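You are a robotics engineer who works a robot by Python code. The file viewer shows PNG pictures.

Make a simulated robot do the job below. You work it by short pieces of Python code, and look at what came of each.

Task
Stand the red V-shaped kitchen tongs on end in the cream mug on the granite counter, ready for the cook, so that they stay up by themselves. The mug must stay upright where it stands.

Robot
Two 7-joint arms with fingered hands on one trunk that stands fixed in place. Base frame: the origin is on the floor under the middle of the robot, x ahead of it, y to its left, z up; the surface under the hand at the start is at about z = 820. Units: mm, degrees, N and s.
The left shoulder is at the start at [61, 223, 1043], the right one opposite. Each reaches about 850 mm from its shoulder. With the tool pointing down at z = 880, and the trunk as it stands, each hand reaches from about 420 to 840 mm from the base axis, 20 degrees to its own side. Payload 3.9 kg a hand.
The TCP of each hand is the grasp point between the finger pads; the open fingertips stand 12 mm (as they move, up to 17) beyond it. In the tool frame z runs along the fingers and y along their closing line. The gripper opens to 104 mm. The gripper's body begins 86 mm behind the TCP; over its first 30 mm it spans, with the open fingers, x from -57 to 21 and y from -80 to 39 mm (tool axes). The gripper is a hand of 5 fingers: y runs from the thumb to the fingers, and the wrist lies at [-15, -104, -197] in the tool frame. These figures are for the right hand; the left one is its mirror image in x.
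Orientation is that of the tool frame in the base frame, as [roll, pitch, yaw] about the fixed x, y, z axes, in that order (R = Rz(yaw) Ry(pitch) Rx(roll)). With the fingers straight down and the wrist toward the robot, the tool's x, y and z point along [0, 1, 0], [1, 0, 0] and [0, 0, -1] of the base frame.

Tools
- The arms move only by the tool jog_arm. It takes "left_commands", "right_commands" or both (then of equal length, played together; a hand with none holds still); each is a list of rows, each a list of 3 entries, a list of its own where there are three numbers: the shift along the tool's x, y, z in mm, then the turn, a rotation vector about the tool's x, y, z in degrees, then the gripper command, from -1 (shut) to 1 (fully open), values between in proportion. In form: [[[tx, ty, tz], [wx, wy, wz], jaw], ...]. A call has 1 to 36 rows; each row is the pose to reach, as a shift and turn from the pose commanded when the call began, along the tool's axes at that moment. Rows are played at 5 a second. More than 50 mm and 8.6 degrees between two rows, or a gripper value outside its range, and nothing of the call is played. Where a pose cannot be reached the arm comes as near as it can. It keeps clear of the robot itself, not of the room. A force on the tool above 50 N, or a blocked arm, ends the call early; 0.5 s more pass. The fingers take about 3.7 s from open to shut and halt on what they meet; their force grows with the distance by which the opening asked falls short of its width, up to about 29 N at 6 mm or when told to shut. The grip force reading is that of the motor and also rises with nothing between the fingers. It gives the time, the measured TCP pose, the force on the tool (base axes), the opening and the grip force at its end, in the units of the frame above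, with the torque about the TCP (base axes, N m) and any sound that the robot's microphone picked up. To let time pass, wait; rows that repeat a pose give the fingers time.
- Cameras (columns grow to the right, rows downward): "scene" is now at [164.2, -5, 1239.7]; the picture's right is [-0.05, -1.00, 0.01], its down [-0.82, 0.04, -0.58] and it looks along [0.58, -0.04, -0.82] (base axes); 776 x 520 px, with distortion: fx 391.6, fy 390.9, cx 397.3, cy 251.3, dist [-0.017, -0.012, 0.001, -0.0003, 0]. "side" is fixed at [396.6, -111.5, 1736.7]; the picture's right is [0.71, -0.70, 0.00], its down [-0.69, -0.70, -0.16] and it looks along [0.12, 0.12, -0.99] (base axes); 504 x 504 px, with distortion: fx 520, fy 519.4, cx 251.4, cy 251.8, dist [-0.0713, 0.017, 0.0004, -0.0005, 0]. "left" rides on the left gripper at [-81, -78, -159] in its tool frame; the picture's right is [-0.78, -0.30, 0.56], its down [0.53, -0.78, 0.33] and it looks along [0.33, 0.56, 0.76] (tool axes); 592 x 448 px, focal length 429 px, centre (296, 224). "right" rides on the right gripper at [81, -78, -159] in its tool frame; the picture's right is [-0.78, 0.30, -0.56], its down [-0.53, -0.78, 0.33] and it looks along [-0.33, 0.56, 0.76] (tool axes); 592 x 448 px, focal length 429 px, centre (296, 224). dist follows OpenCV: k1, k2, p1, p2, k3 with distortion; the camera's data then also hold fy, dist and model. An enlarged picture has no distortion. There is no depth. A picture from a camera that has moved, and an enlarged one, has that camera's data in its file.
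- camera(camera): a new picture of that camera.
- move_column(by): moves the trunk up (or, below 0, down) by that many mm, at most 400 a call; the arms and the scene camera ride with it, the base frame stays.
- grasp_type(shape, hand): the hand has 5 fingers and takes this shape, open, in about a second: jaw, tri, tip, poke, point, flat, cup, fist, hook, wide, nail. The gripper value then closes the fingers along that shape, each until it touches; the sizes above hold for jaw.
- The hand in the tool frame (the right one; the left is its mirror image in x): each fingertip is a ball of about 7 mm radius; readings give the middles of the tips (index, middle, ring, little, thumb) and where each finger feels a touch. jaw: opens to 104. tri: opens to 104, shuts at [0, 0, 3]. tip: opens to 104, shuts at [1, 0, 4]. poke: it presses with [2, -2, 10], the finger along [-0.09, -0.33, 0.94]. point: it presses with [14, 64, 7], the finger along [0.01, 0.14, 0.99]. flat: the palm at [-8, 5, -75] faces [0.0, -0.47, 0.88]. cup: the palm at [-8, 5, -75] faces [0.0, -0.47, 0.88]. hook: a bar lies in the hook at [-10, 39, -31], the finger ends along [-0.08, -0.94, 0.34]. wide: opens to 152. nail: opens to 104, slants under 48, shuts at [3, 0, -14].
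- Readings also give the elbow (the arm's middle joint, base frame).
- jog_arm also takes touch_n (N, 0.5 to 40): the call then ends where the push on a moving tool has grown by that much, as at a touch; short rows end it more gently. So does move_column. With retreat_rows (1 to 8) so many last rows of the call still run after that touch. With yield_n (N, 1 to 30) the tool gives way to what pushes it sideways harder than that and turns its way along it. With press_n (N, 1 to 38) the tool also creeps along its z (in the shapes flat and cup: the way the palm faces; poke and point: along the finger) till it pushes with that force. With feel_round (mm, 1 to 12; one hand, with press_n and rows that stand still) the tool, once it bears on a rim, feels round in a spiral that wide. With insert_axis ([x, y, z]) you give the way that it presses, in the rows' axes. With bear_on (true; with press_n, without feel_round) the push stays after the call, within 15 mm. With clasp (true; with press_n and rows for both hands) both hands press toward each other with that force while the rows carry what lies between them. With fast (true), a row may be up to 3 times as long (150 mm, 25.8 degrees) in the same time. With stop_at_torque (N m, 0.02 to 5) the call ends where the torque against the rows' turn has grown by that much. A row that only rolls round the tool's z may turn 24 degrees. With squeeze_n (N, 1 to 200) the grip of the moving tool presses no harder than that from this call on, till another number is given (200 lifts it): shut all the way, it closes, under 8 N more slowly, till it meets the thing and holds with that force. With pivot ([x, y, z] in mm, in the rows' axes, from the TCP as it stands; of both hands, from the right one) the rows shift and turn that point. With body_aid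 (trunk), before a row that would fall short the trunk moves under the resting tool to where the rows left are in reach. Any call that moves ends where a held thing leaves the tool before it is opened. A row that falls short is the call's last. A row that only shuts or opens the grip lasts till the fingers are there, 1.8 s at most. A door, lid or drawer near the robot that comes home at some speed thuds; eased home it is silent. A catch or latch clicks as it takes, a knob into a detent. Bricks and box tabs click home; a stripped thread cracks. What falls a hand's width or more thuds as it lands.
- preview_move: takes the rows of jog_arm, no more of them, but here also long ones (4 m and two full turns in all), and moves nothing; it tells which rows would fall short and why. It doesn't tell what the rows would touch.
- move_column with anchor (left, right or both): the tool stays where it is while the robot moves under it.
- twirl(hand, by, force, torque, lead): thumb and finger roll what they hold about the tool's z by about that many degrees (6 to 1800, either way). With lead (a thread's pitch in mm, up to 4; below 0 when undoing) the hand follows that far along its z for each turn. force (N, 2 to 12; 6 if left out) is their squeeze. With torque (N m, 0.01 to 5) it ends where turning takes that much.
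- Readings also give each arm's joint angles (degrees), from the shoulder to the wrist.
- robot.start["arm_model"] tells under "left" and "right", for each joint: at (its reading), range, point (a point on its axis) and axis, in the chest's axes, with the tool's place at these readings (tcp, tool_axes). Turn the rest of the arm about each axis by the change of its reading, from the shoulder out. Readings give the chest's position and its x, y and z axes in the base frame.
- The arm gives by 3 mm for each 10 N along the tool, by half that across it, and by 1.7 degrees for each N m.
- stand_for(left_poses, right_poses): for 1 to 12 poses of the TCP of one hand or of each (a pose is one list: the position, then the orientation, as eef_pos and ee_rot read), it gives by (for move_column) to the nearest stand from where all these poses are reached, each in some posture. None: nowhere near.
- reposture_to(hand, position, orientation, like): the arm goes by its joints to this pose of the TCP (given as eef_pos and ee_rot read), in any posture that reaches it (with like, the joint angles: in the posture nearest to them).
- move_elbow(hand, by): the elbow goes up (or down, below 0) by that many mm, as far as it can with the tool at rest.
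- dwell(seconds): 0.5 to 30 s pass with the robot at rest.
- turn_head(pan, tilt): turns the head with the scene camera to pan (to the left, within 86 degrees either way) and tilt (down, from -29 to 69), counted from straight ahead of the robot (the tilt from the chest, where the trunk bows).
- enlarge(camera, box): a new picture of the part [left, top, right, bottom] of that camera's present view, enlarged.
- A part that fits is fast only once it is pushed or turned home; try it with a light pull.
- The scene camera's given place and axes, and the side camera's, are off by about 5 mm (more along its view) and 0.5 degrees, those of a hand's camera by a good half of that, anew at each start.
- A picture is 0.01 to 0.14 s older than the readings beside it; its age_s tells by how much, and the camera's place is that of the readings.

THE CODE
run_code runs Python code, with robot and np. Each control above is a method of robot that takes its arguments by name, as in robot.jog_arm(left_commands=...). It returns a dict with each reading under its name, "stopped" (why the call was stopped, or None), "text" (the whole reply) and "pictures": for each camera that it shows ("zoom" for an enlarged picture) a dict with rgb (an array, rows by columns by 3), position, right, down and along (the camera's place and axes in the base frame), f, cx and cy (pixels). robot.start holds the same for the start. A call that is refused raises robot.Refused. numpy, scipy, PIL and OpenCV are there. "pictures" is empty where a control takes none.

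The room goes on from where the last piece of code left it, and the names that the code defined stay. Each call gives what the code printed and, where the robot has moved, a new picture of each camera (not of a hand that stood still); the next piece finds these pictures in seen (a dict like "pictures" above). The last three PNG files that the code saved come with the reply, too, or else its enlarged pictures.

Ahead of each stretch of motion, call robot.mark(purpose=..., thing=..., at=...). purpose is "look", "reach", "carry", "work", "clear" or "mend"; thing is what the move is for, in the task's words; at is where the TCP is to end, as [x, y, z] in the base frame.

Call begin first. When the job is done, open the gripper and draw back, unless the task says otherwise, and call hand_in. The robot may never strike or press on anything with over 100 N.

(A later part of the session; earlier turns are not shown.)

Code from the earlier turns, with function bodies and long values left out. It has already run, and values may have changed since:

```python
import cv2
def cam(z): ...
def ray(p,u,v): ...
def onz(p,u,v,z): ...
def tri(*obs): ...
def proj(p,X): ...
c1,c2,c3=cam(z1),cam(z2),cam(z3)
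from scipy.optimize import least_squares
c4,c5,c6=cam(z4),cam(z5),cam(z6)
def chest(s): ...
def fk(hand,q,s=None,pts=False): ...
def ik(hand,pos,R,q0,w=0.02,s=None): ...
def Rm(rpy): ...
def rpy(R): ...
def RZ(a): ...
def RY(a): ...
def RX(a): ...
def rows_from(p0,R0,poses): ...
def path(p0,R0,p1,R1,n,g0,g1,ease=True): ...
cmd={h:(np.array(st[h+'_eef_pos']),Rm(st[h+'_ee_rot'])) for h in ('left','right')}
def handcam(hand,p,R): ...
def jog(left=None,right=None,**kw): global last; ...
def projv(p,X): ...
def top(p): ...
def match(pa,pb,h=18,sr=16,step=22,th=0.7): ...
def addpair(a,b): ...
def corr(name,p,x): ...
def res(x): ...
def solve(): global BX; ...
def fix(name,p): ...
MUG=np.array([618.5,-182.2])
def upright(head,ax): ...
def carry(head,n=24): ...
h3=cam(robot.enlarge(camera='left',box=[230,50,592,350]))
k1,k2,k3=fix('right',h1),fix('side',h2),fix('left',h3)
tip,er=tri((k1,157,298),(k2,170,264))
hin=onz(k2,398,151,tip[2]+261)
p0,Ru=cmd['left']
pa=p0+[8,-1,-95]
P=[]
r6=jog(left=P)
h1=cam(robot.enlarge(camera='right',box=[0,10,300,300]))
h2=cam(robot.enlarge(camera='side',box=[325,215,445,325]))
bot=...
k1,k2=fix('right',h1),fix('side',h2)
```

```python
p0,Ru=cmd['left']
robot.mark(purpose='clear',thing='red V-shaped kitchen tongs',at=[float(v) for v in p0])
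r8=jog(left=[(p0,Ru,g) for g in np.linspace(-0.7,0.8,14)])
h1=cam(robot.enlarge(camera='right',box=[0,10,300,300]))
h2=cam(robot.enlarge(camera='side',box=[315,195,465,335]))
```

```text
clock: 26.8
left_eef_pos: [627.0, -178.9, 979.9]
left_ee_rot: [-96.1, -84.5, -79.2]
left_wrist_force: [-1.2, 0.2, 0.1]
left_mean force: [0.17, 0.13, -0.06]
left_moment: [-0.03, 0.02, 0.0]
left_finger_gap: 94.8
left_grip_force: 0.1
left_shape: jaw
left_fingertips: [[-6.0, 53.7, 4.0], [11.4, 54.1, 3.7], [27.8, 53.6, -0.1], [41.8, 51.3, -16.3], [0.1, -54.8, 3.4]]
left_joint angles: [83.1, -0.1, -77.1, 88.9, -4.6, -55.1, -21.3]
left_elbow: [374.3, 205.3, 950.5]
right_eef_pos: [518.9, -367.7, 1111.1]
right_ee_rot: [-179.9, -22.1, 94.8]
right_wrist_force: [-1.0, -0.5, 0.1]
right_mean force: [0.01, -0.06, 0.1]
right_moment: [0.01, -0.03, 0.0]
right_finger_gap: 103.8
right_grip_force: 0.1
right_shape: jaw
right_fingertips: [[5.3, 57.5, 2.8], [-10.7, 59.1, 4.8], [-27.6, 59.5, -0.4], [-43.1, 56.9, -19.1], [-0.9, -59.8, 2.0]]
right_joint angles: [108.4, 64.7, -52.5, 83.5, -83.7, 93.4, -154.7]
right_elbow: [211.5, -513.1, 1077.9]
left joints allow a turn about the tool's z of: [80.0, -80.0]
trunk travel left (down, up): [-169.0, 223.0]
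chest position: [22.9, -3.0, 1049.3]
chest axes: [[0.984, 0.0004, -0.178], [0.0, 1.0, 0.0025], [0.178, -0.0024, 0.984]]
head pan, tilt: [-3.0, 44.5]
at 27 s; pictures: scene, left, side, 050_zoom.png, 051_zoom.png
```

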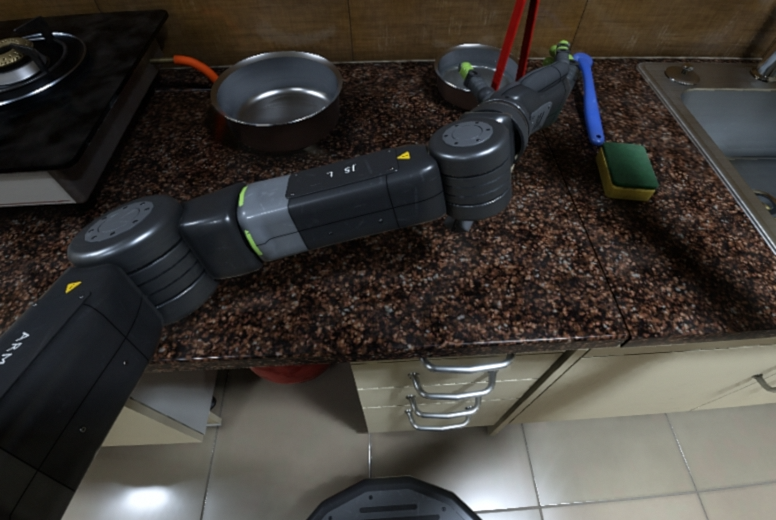

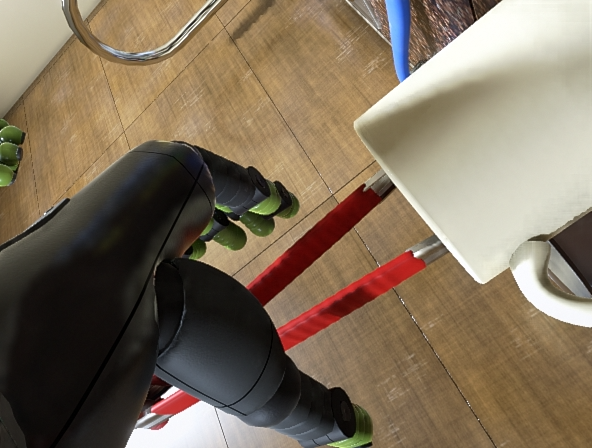

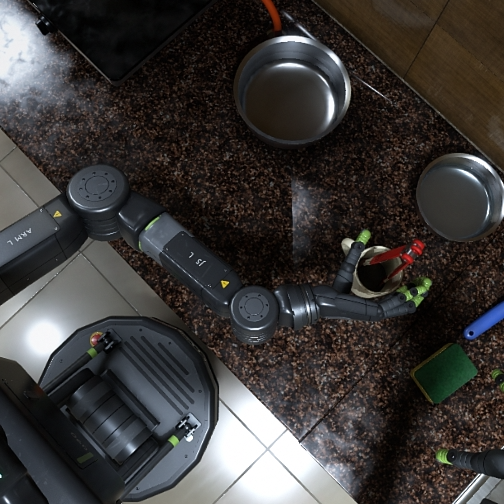

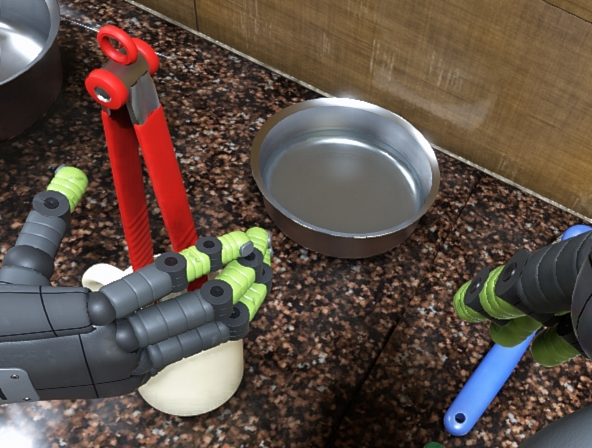

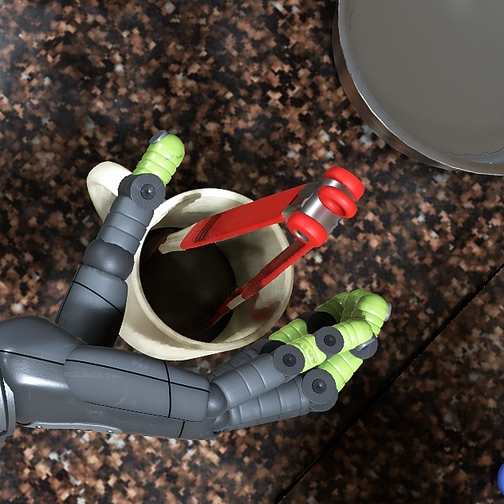

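```python
p0,Ru=cmd['left'];pe=p0+[-120,0,30]
P=path(p0,Ru,pe,Ru,9,0.8,0.8)
t=robot.preview_move(left_commands=rows_from(*cmd['left'],P))['text'];print(t)
assert t.startswith('every row')
robot.mark(purpose='clear',thing='red V-shaped kitchen tongs',at=[float(v) for v in pe])
r9=jog(left=P)
h1=cam(robot.enlarge(camera='right',box=[0,10,300,300]))
h2=cam(robot.enlarge(camera='side',box=[315,195,465,335]))
h3=cam(robot.enlarge(camera='side',box=[325,220,420,315]))
```

```text
every row is in reach
left fingertips at the last pose, as now bent (base frame): [[515.0, -233.0, 1000.0], [515.0, -234.0, 1017.0], [512.0, -236.0, 1034.0], [496.0, -236.0, 1048.0], [505.0, -125.0, 1016.0]]
clock: 29.0
left_eef_pos: [506.1, -178.1, 1011.0]
left_ee_rot: [-95.5, -84.4, -79.6]
left_wrist_force: [-0.8, 0.6, 0.7]
left_moment: [-0.02, 0.02, 0.02]
left_finger_gap: 94.6
left_grip_force: 0.0
left_shape: jaw
left_fingertips: [[-6.0, 53.7, 4.0], [11.4, 54.1, 3.7], [27.8, 53.6, -0.1], [41.8, 51.3, -16.3], [0.1, -54.8, 3.4]]
left_joint angles: [87.9, -1.6, -81.6, 109.9, -2.5, -78.7, -17.2]
left_elbow: [379.3, 193.6, 980.0]
right_eef_pos: [518.8, -367.7, 1111.4]
right_ee_rot: [-179.9, -22.1, 94.8]
right_wrist_force: [0.0, 0.1, -0.3]
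right_moment: [-0.03, 0.01, -0.01]
right_finger_gap: 103.8
right_grip_force: 0.0
right_shape: jaw
right_fingertips: [[5.3, 57.5, 2.8], [-10.7, 59.1, 4.8], [-27.6, 59.5, -0.4], [-43.1, 56.9, -19.1], [-0.9, -59.8, 2.0]]
right_joint angles: [108.4, 64.7, -52.6, 83.4, -83.7, 93.3, -154.8]
right_elbow: [213.9, -514.0, 1077.6]
left joints allow a turn about the tool's z of: [80.0, -100.0]
trunk travel left (down, up): [-169.0, 223.0]
chest position: [22.5, -3.1, 1049.5]
chest axes: [[0.9841, 0.0005, -0.1774], [0.0, 1.0, 0.0026], [0.1774, -0.0025, 0.9841]]
head pan, tilt: [-3.0, 44.5]
at 29 s; pictures: scene, left, side, 055_zoom.png, 056_zoom.png, 057_zoom.png
```

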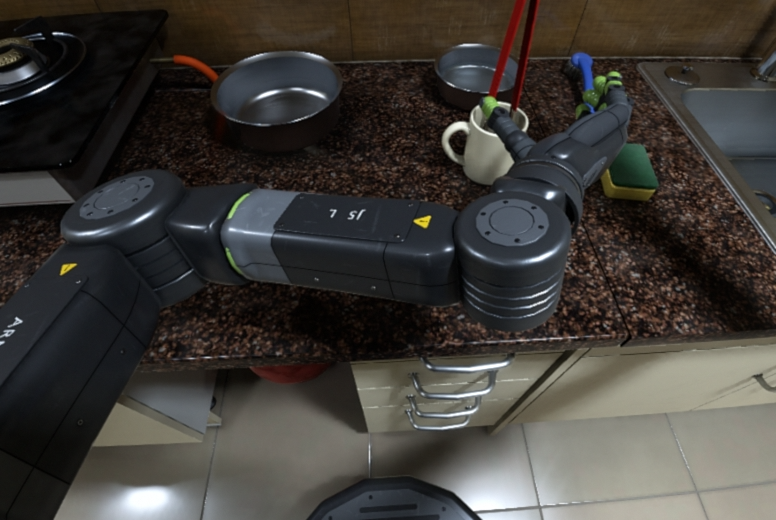

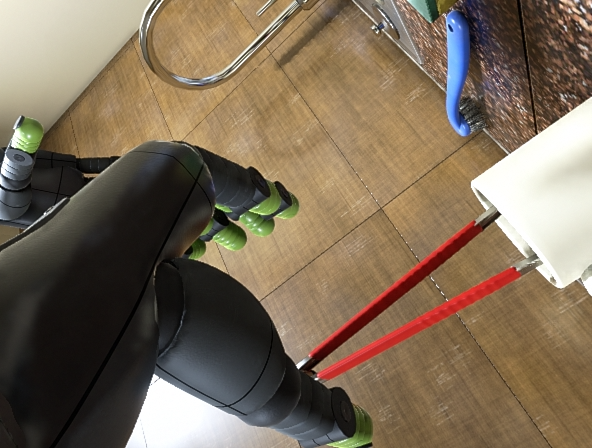

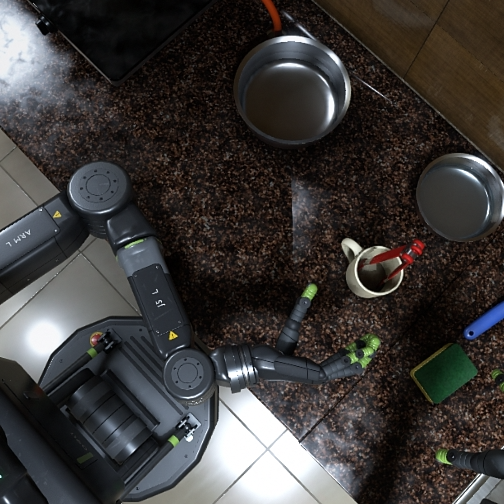

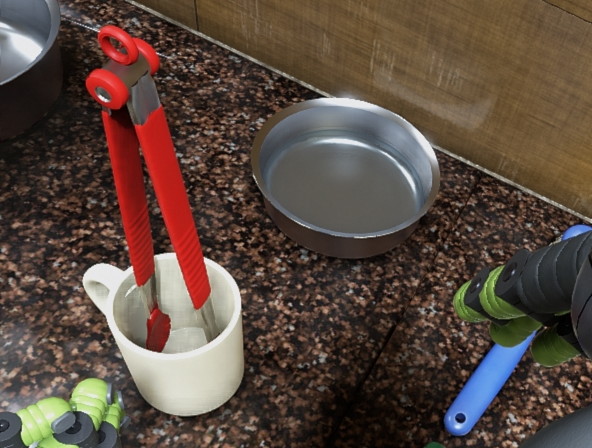

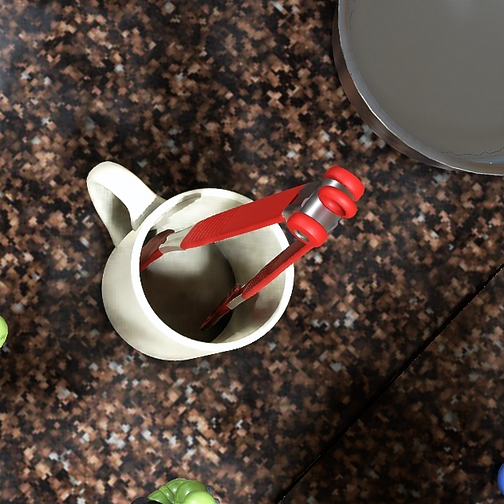

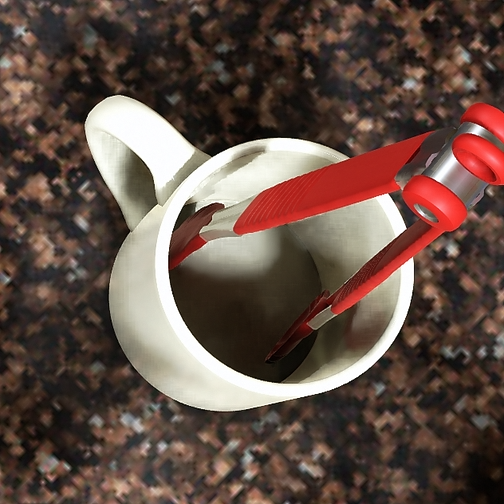

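```python
def redtop(c):
    a=np.asarray(c['rgb']).astype(int);m=((a[...,0]>150)&(a[...,1]<70)&(a[...,2]<70)).astype(np.uint8)
    m=cv2.morphologyEx(m,cv2.MORPH_OPEN,np.ones((3,3)));v,u=np.nonzero(m[:110]);return round(u.mean(),1),round(v.mean(),1)
b=redtop(h1)
r=robot.dwell(seconds=3)
j1=cam(robot.enlarge(camera='right',box=[0,10,300,300]))
print(b,redtop(j1),[l for l in r['text'].split('\n') if 'sound' in l or 'mean' in l])
ring,e=tri((fix('right',h1),118,44),(fix('side',h2),337,201))
print(ring,e,'lean',np.degrees(np.arctan2(np.linalg.norm(ring[:2]-MUG),ring[2]-824)))
```

```text
(np.float64(119.3), np.float64(67.8)) (np.float64(118.8), np.float64(67.5)) ['left_mean force: [0.25, 0.08, 0.1]', 'right_mean force: [0.02, -0.09, 0.05]']
[ 621.  -181.7 1099.2] [0.4, 0.4] lean 0.5307847750219657
at 32 s; pictures: scene, side, 060_zoom.png
```

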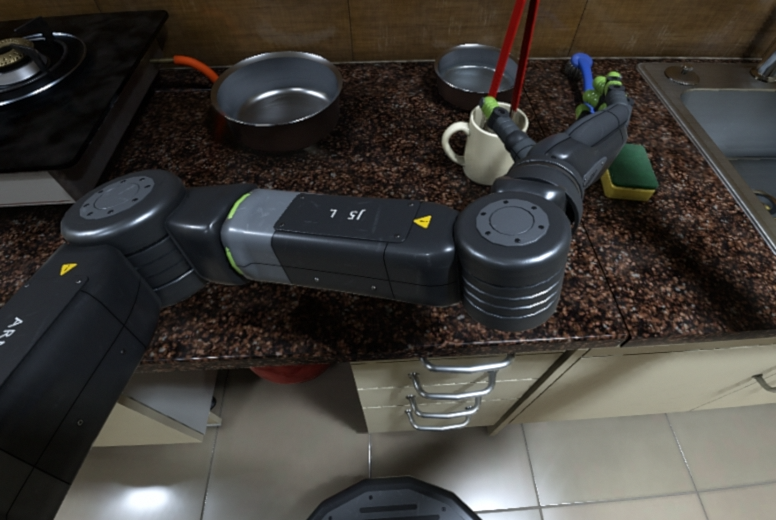

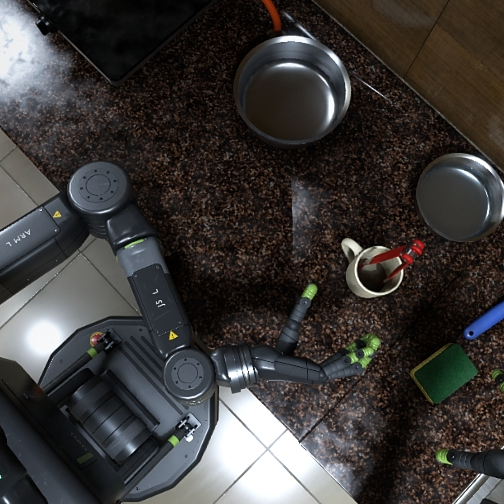

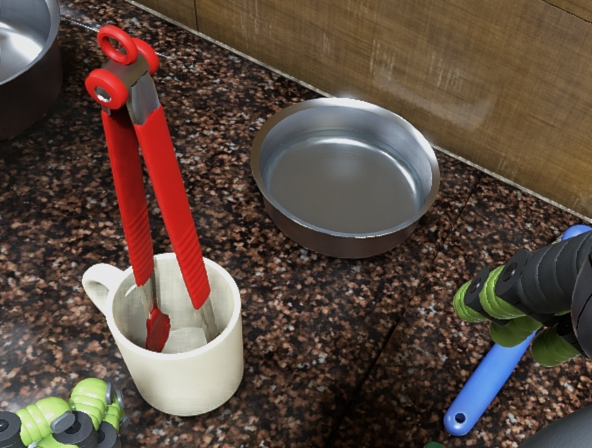

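Request:
hand_in()

```text
Handed in.
```

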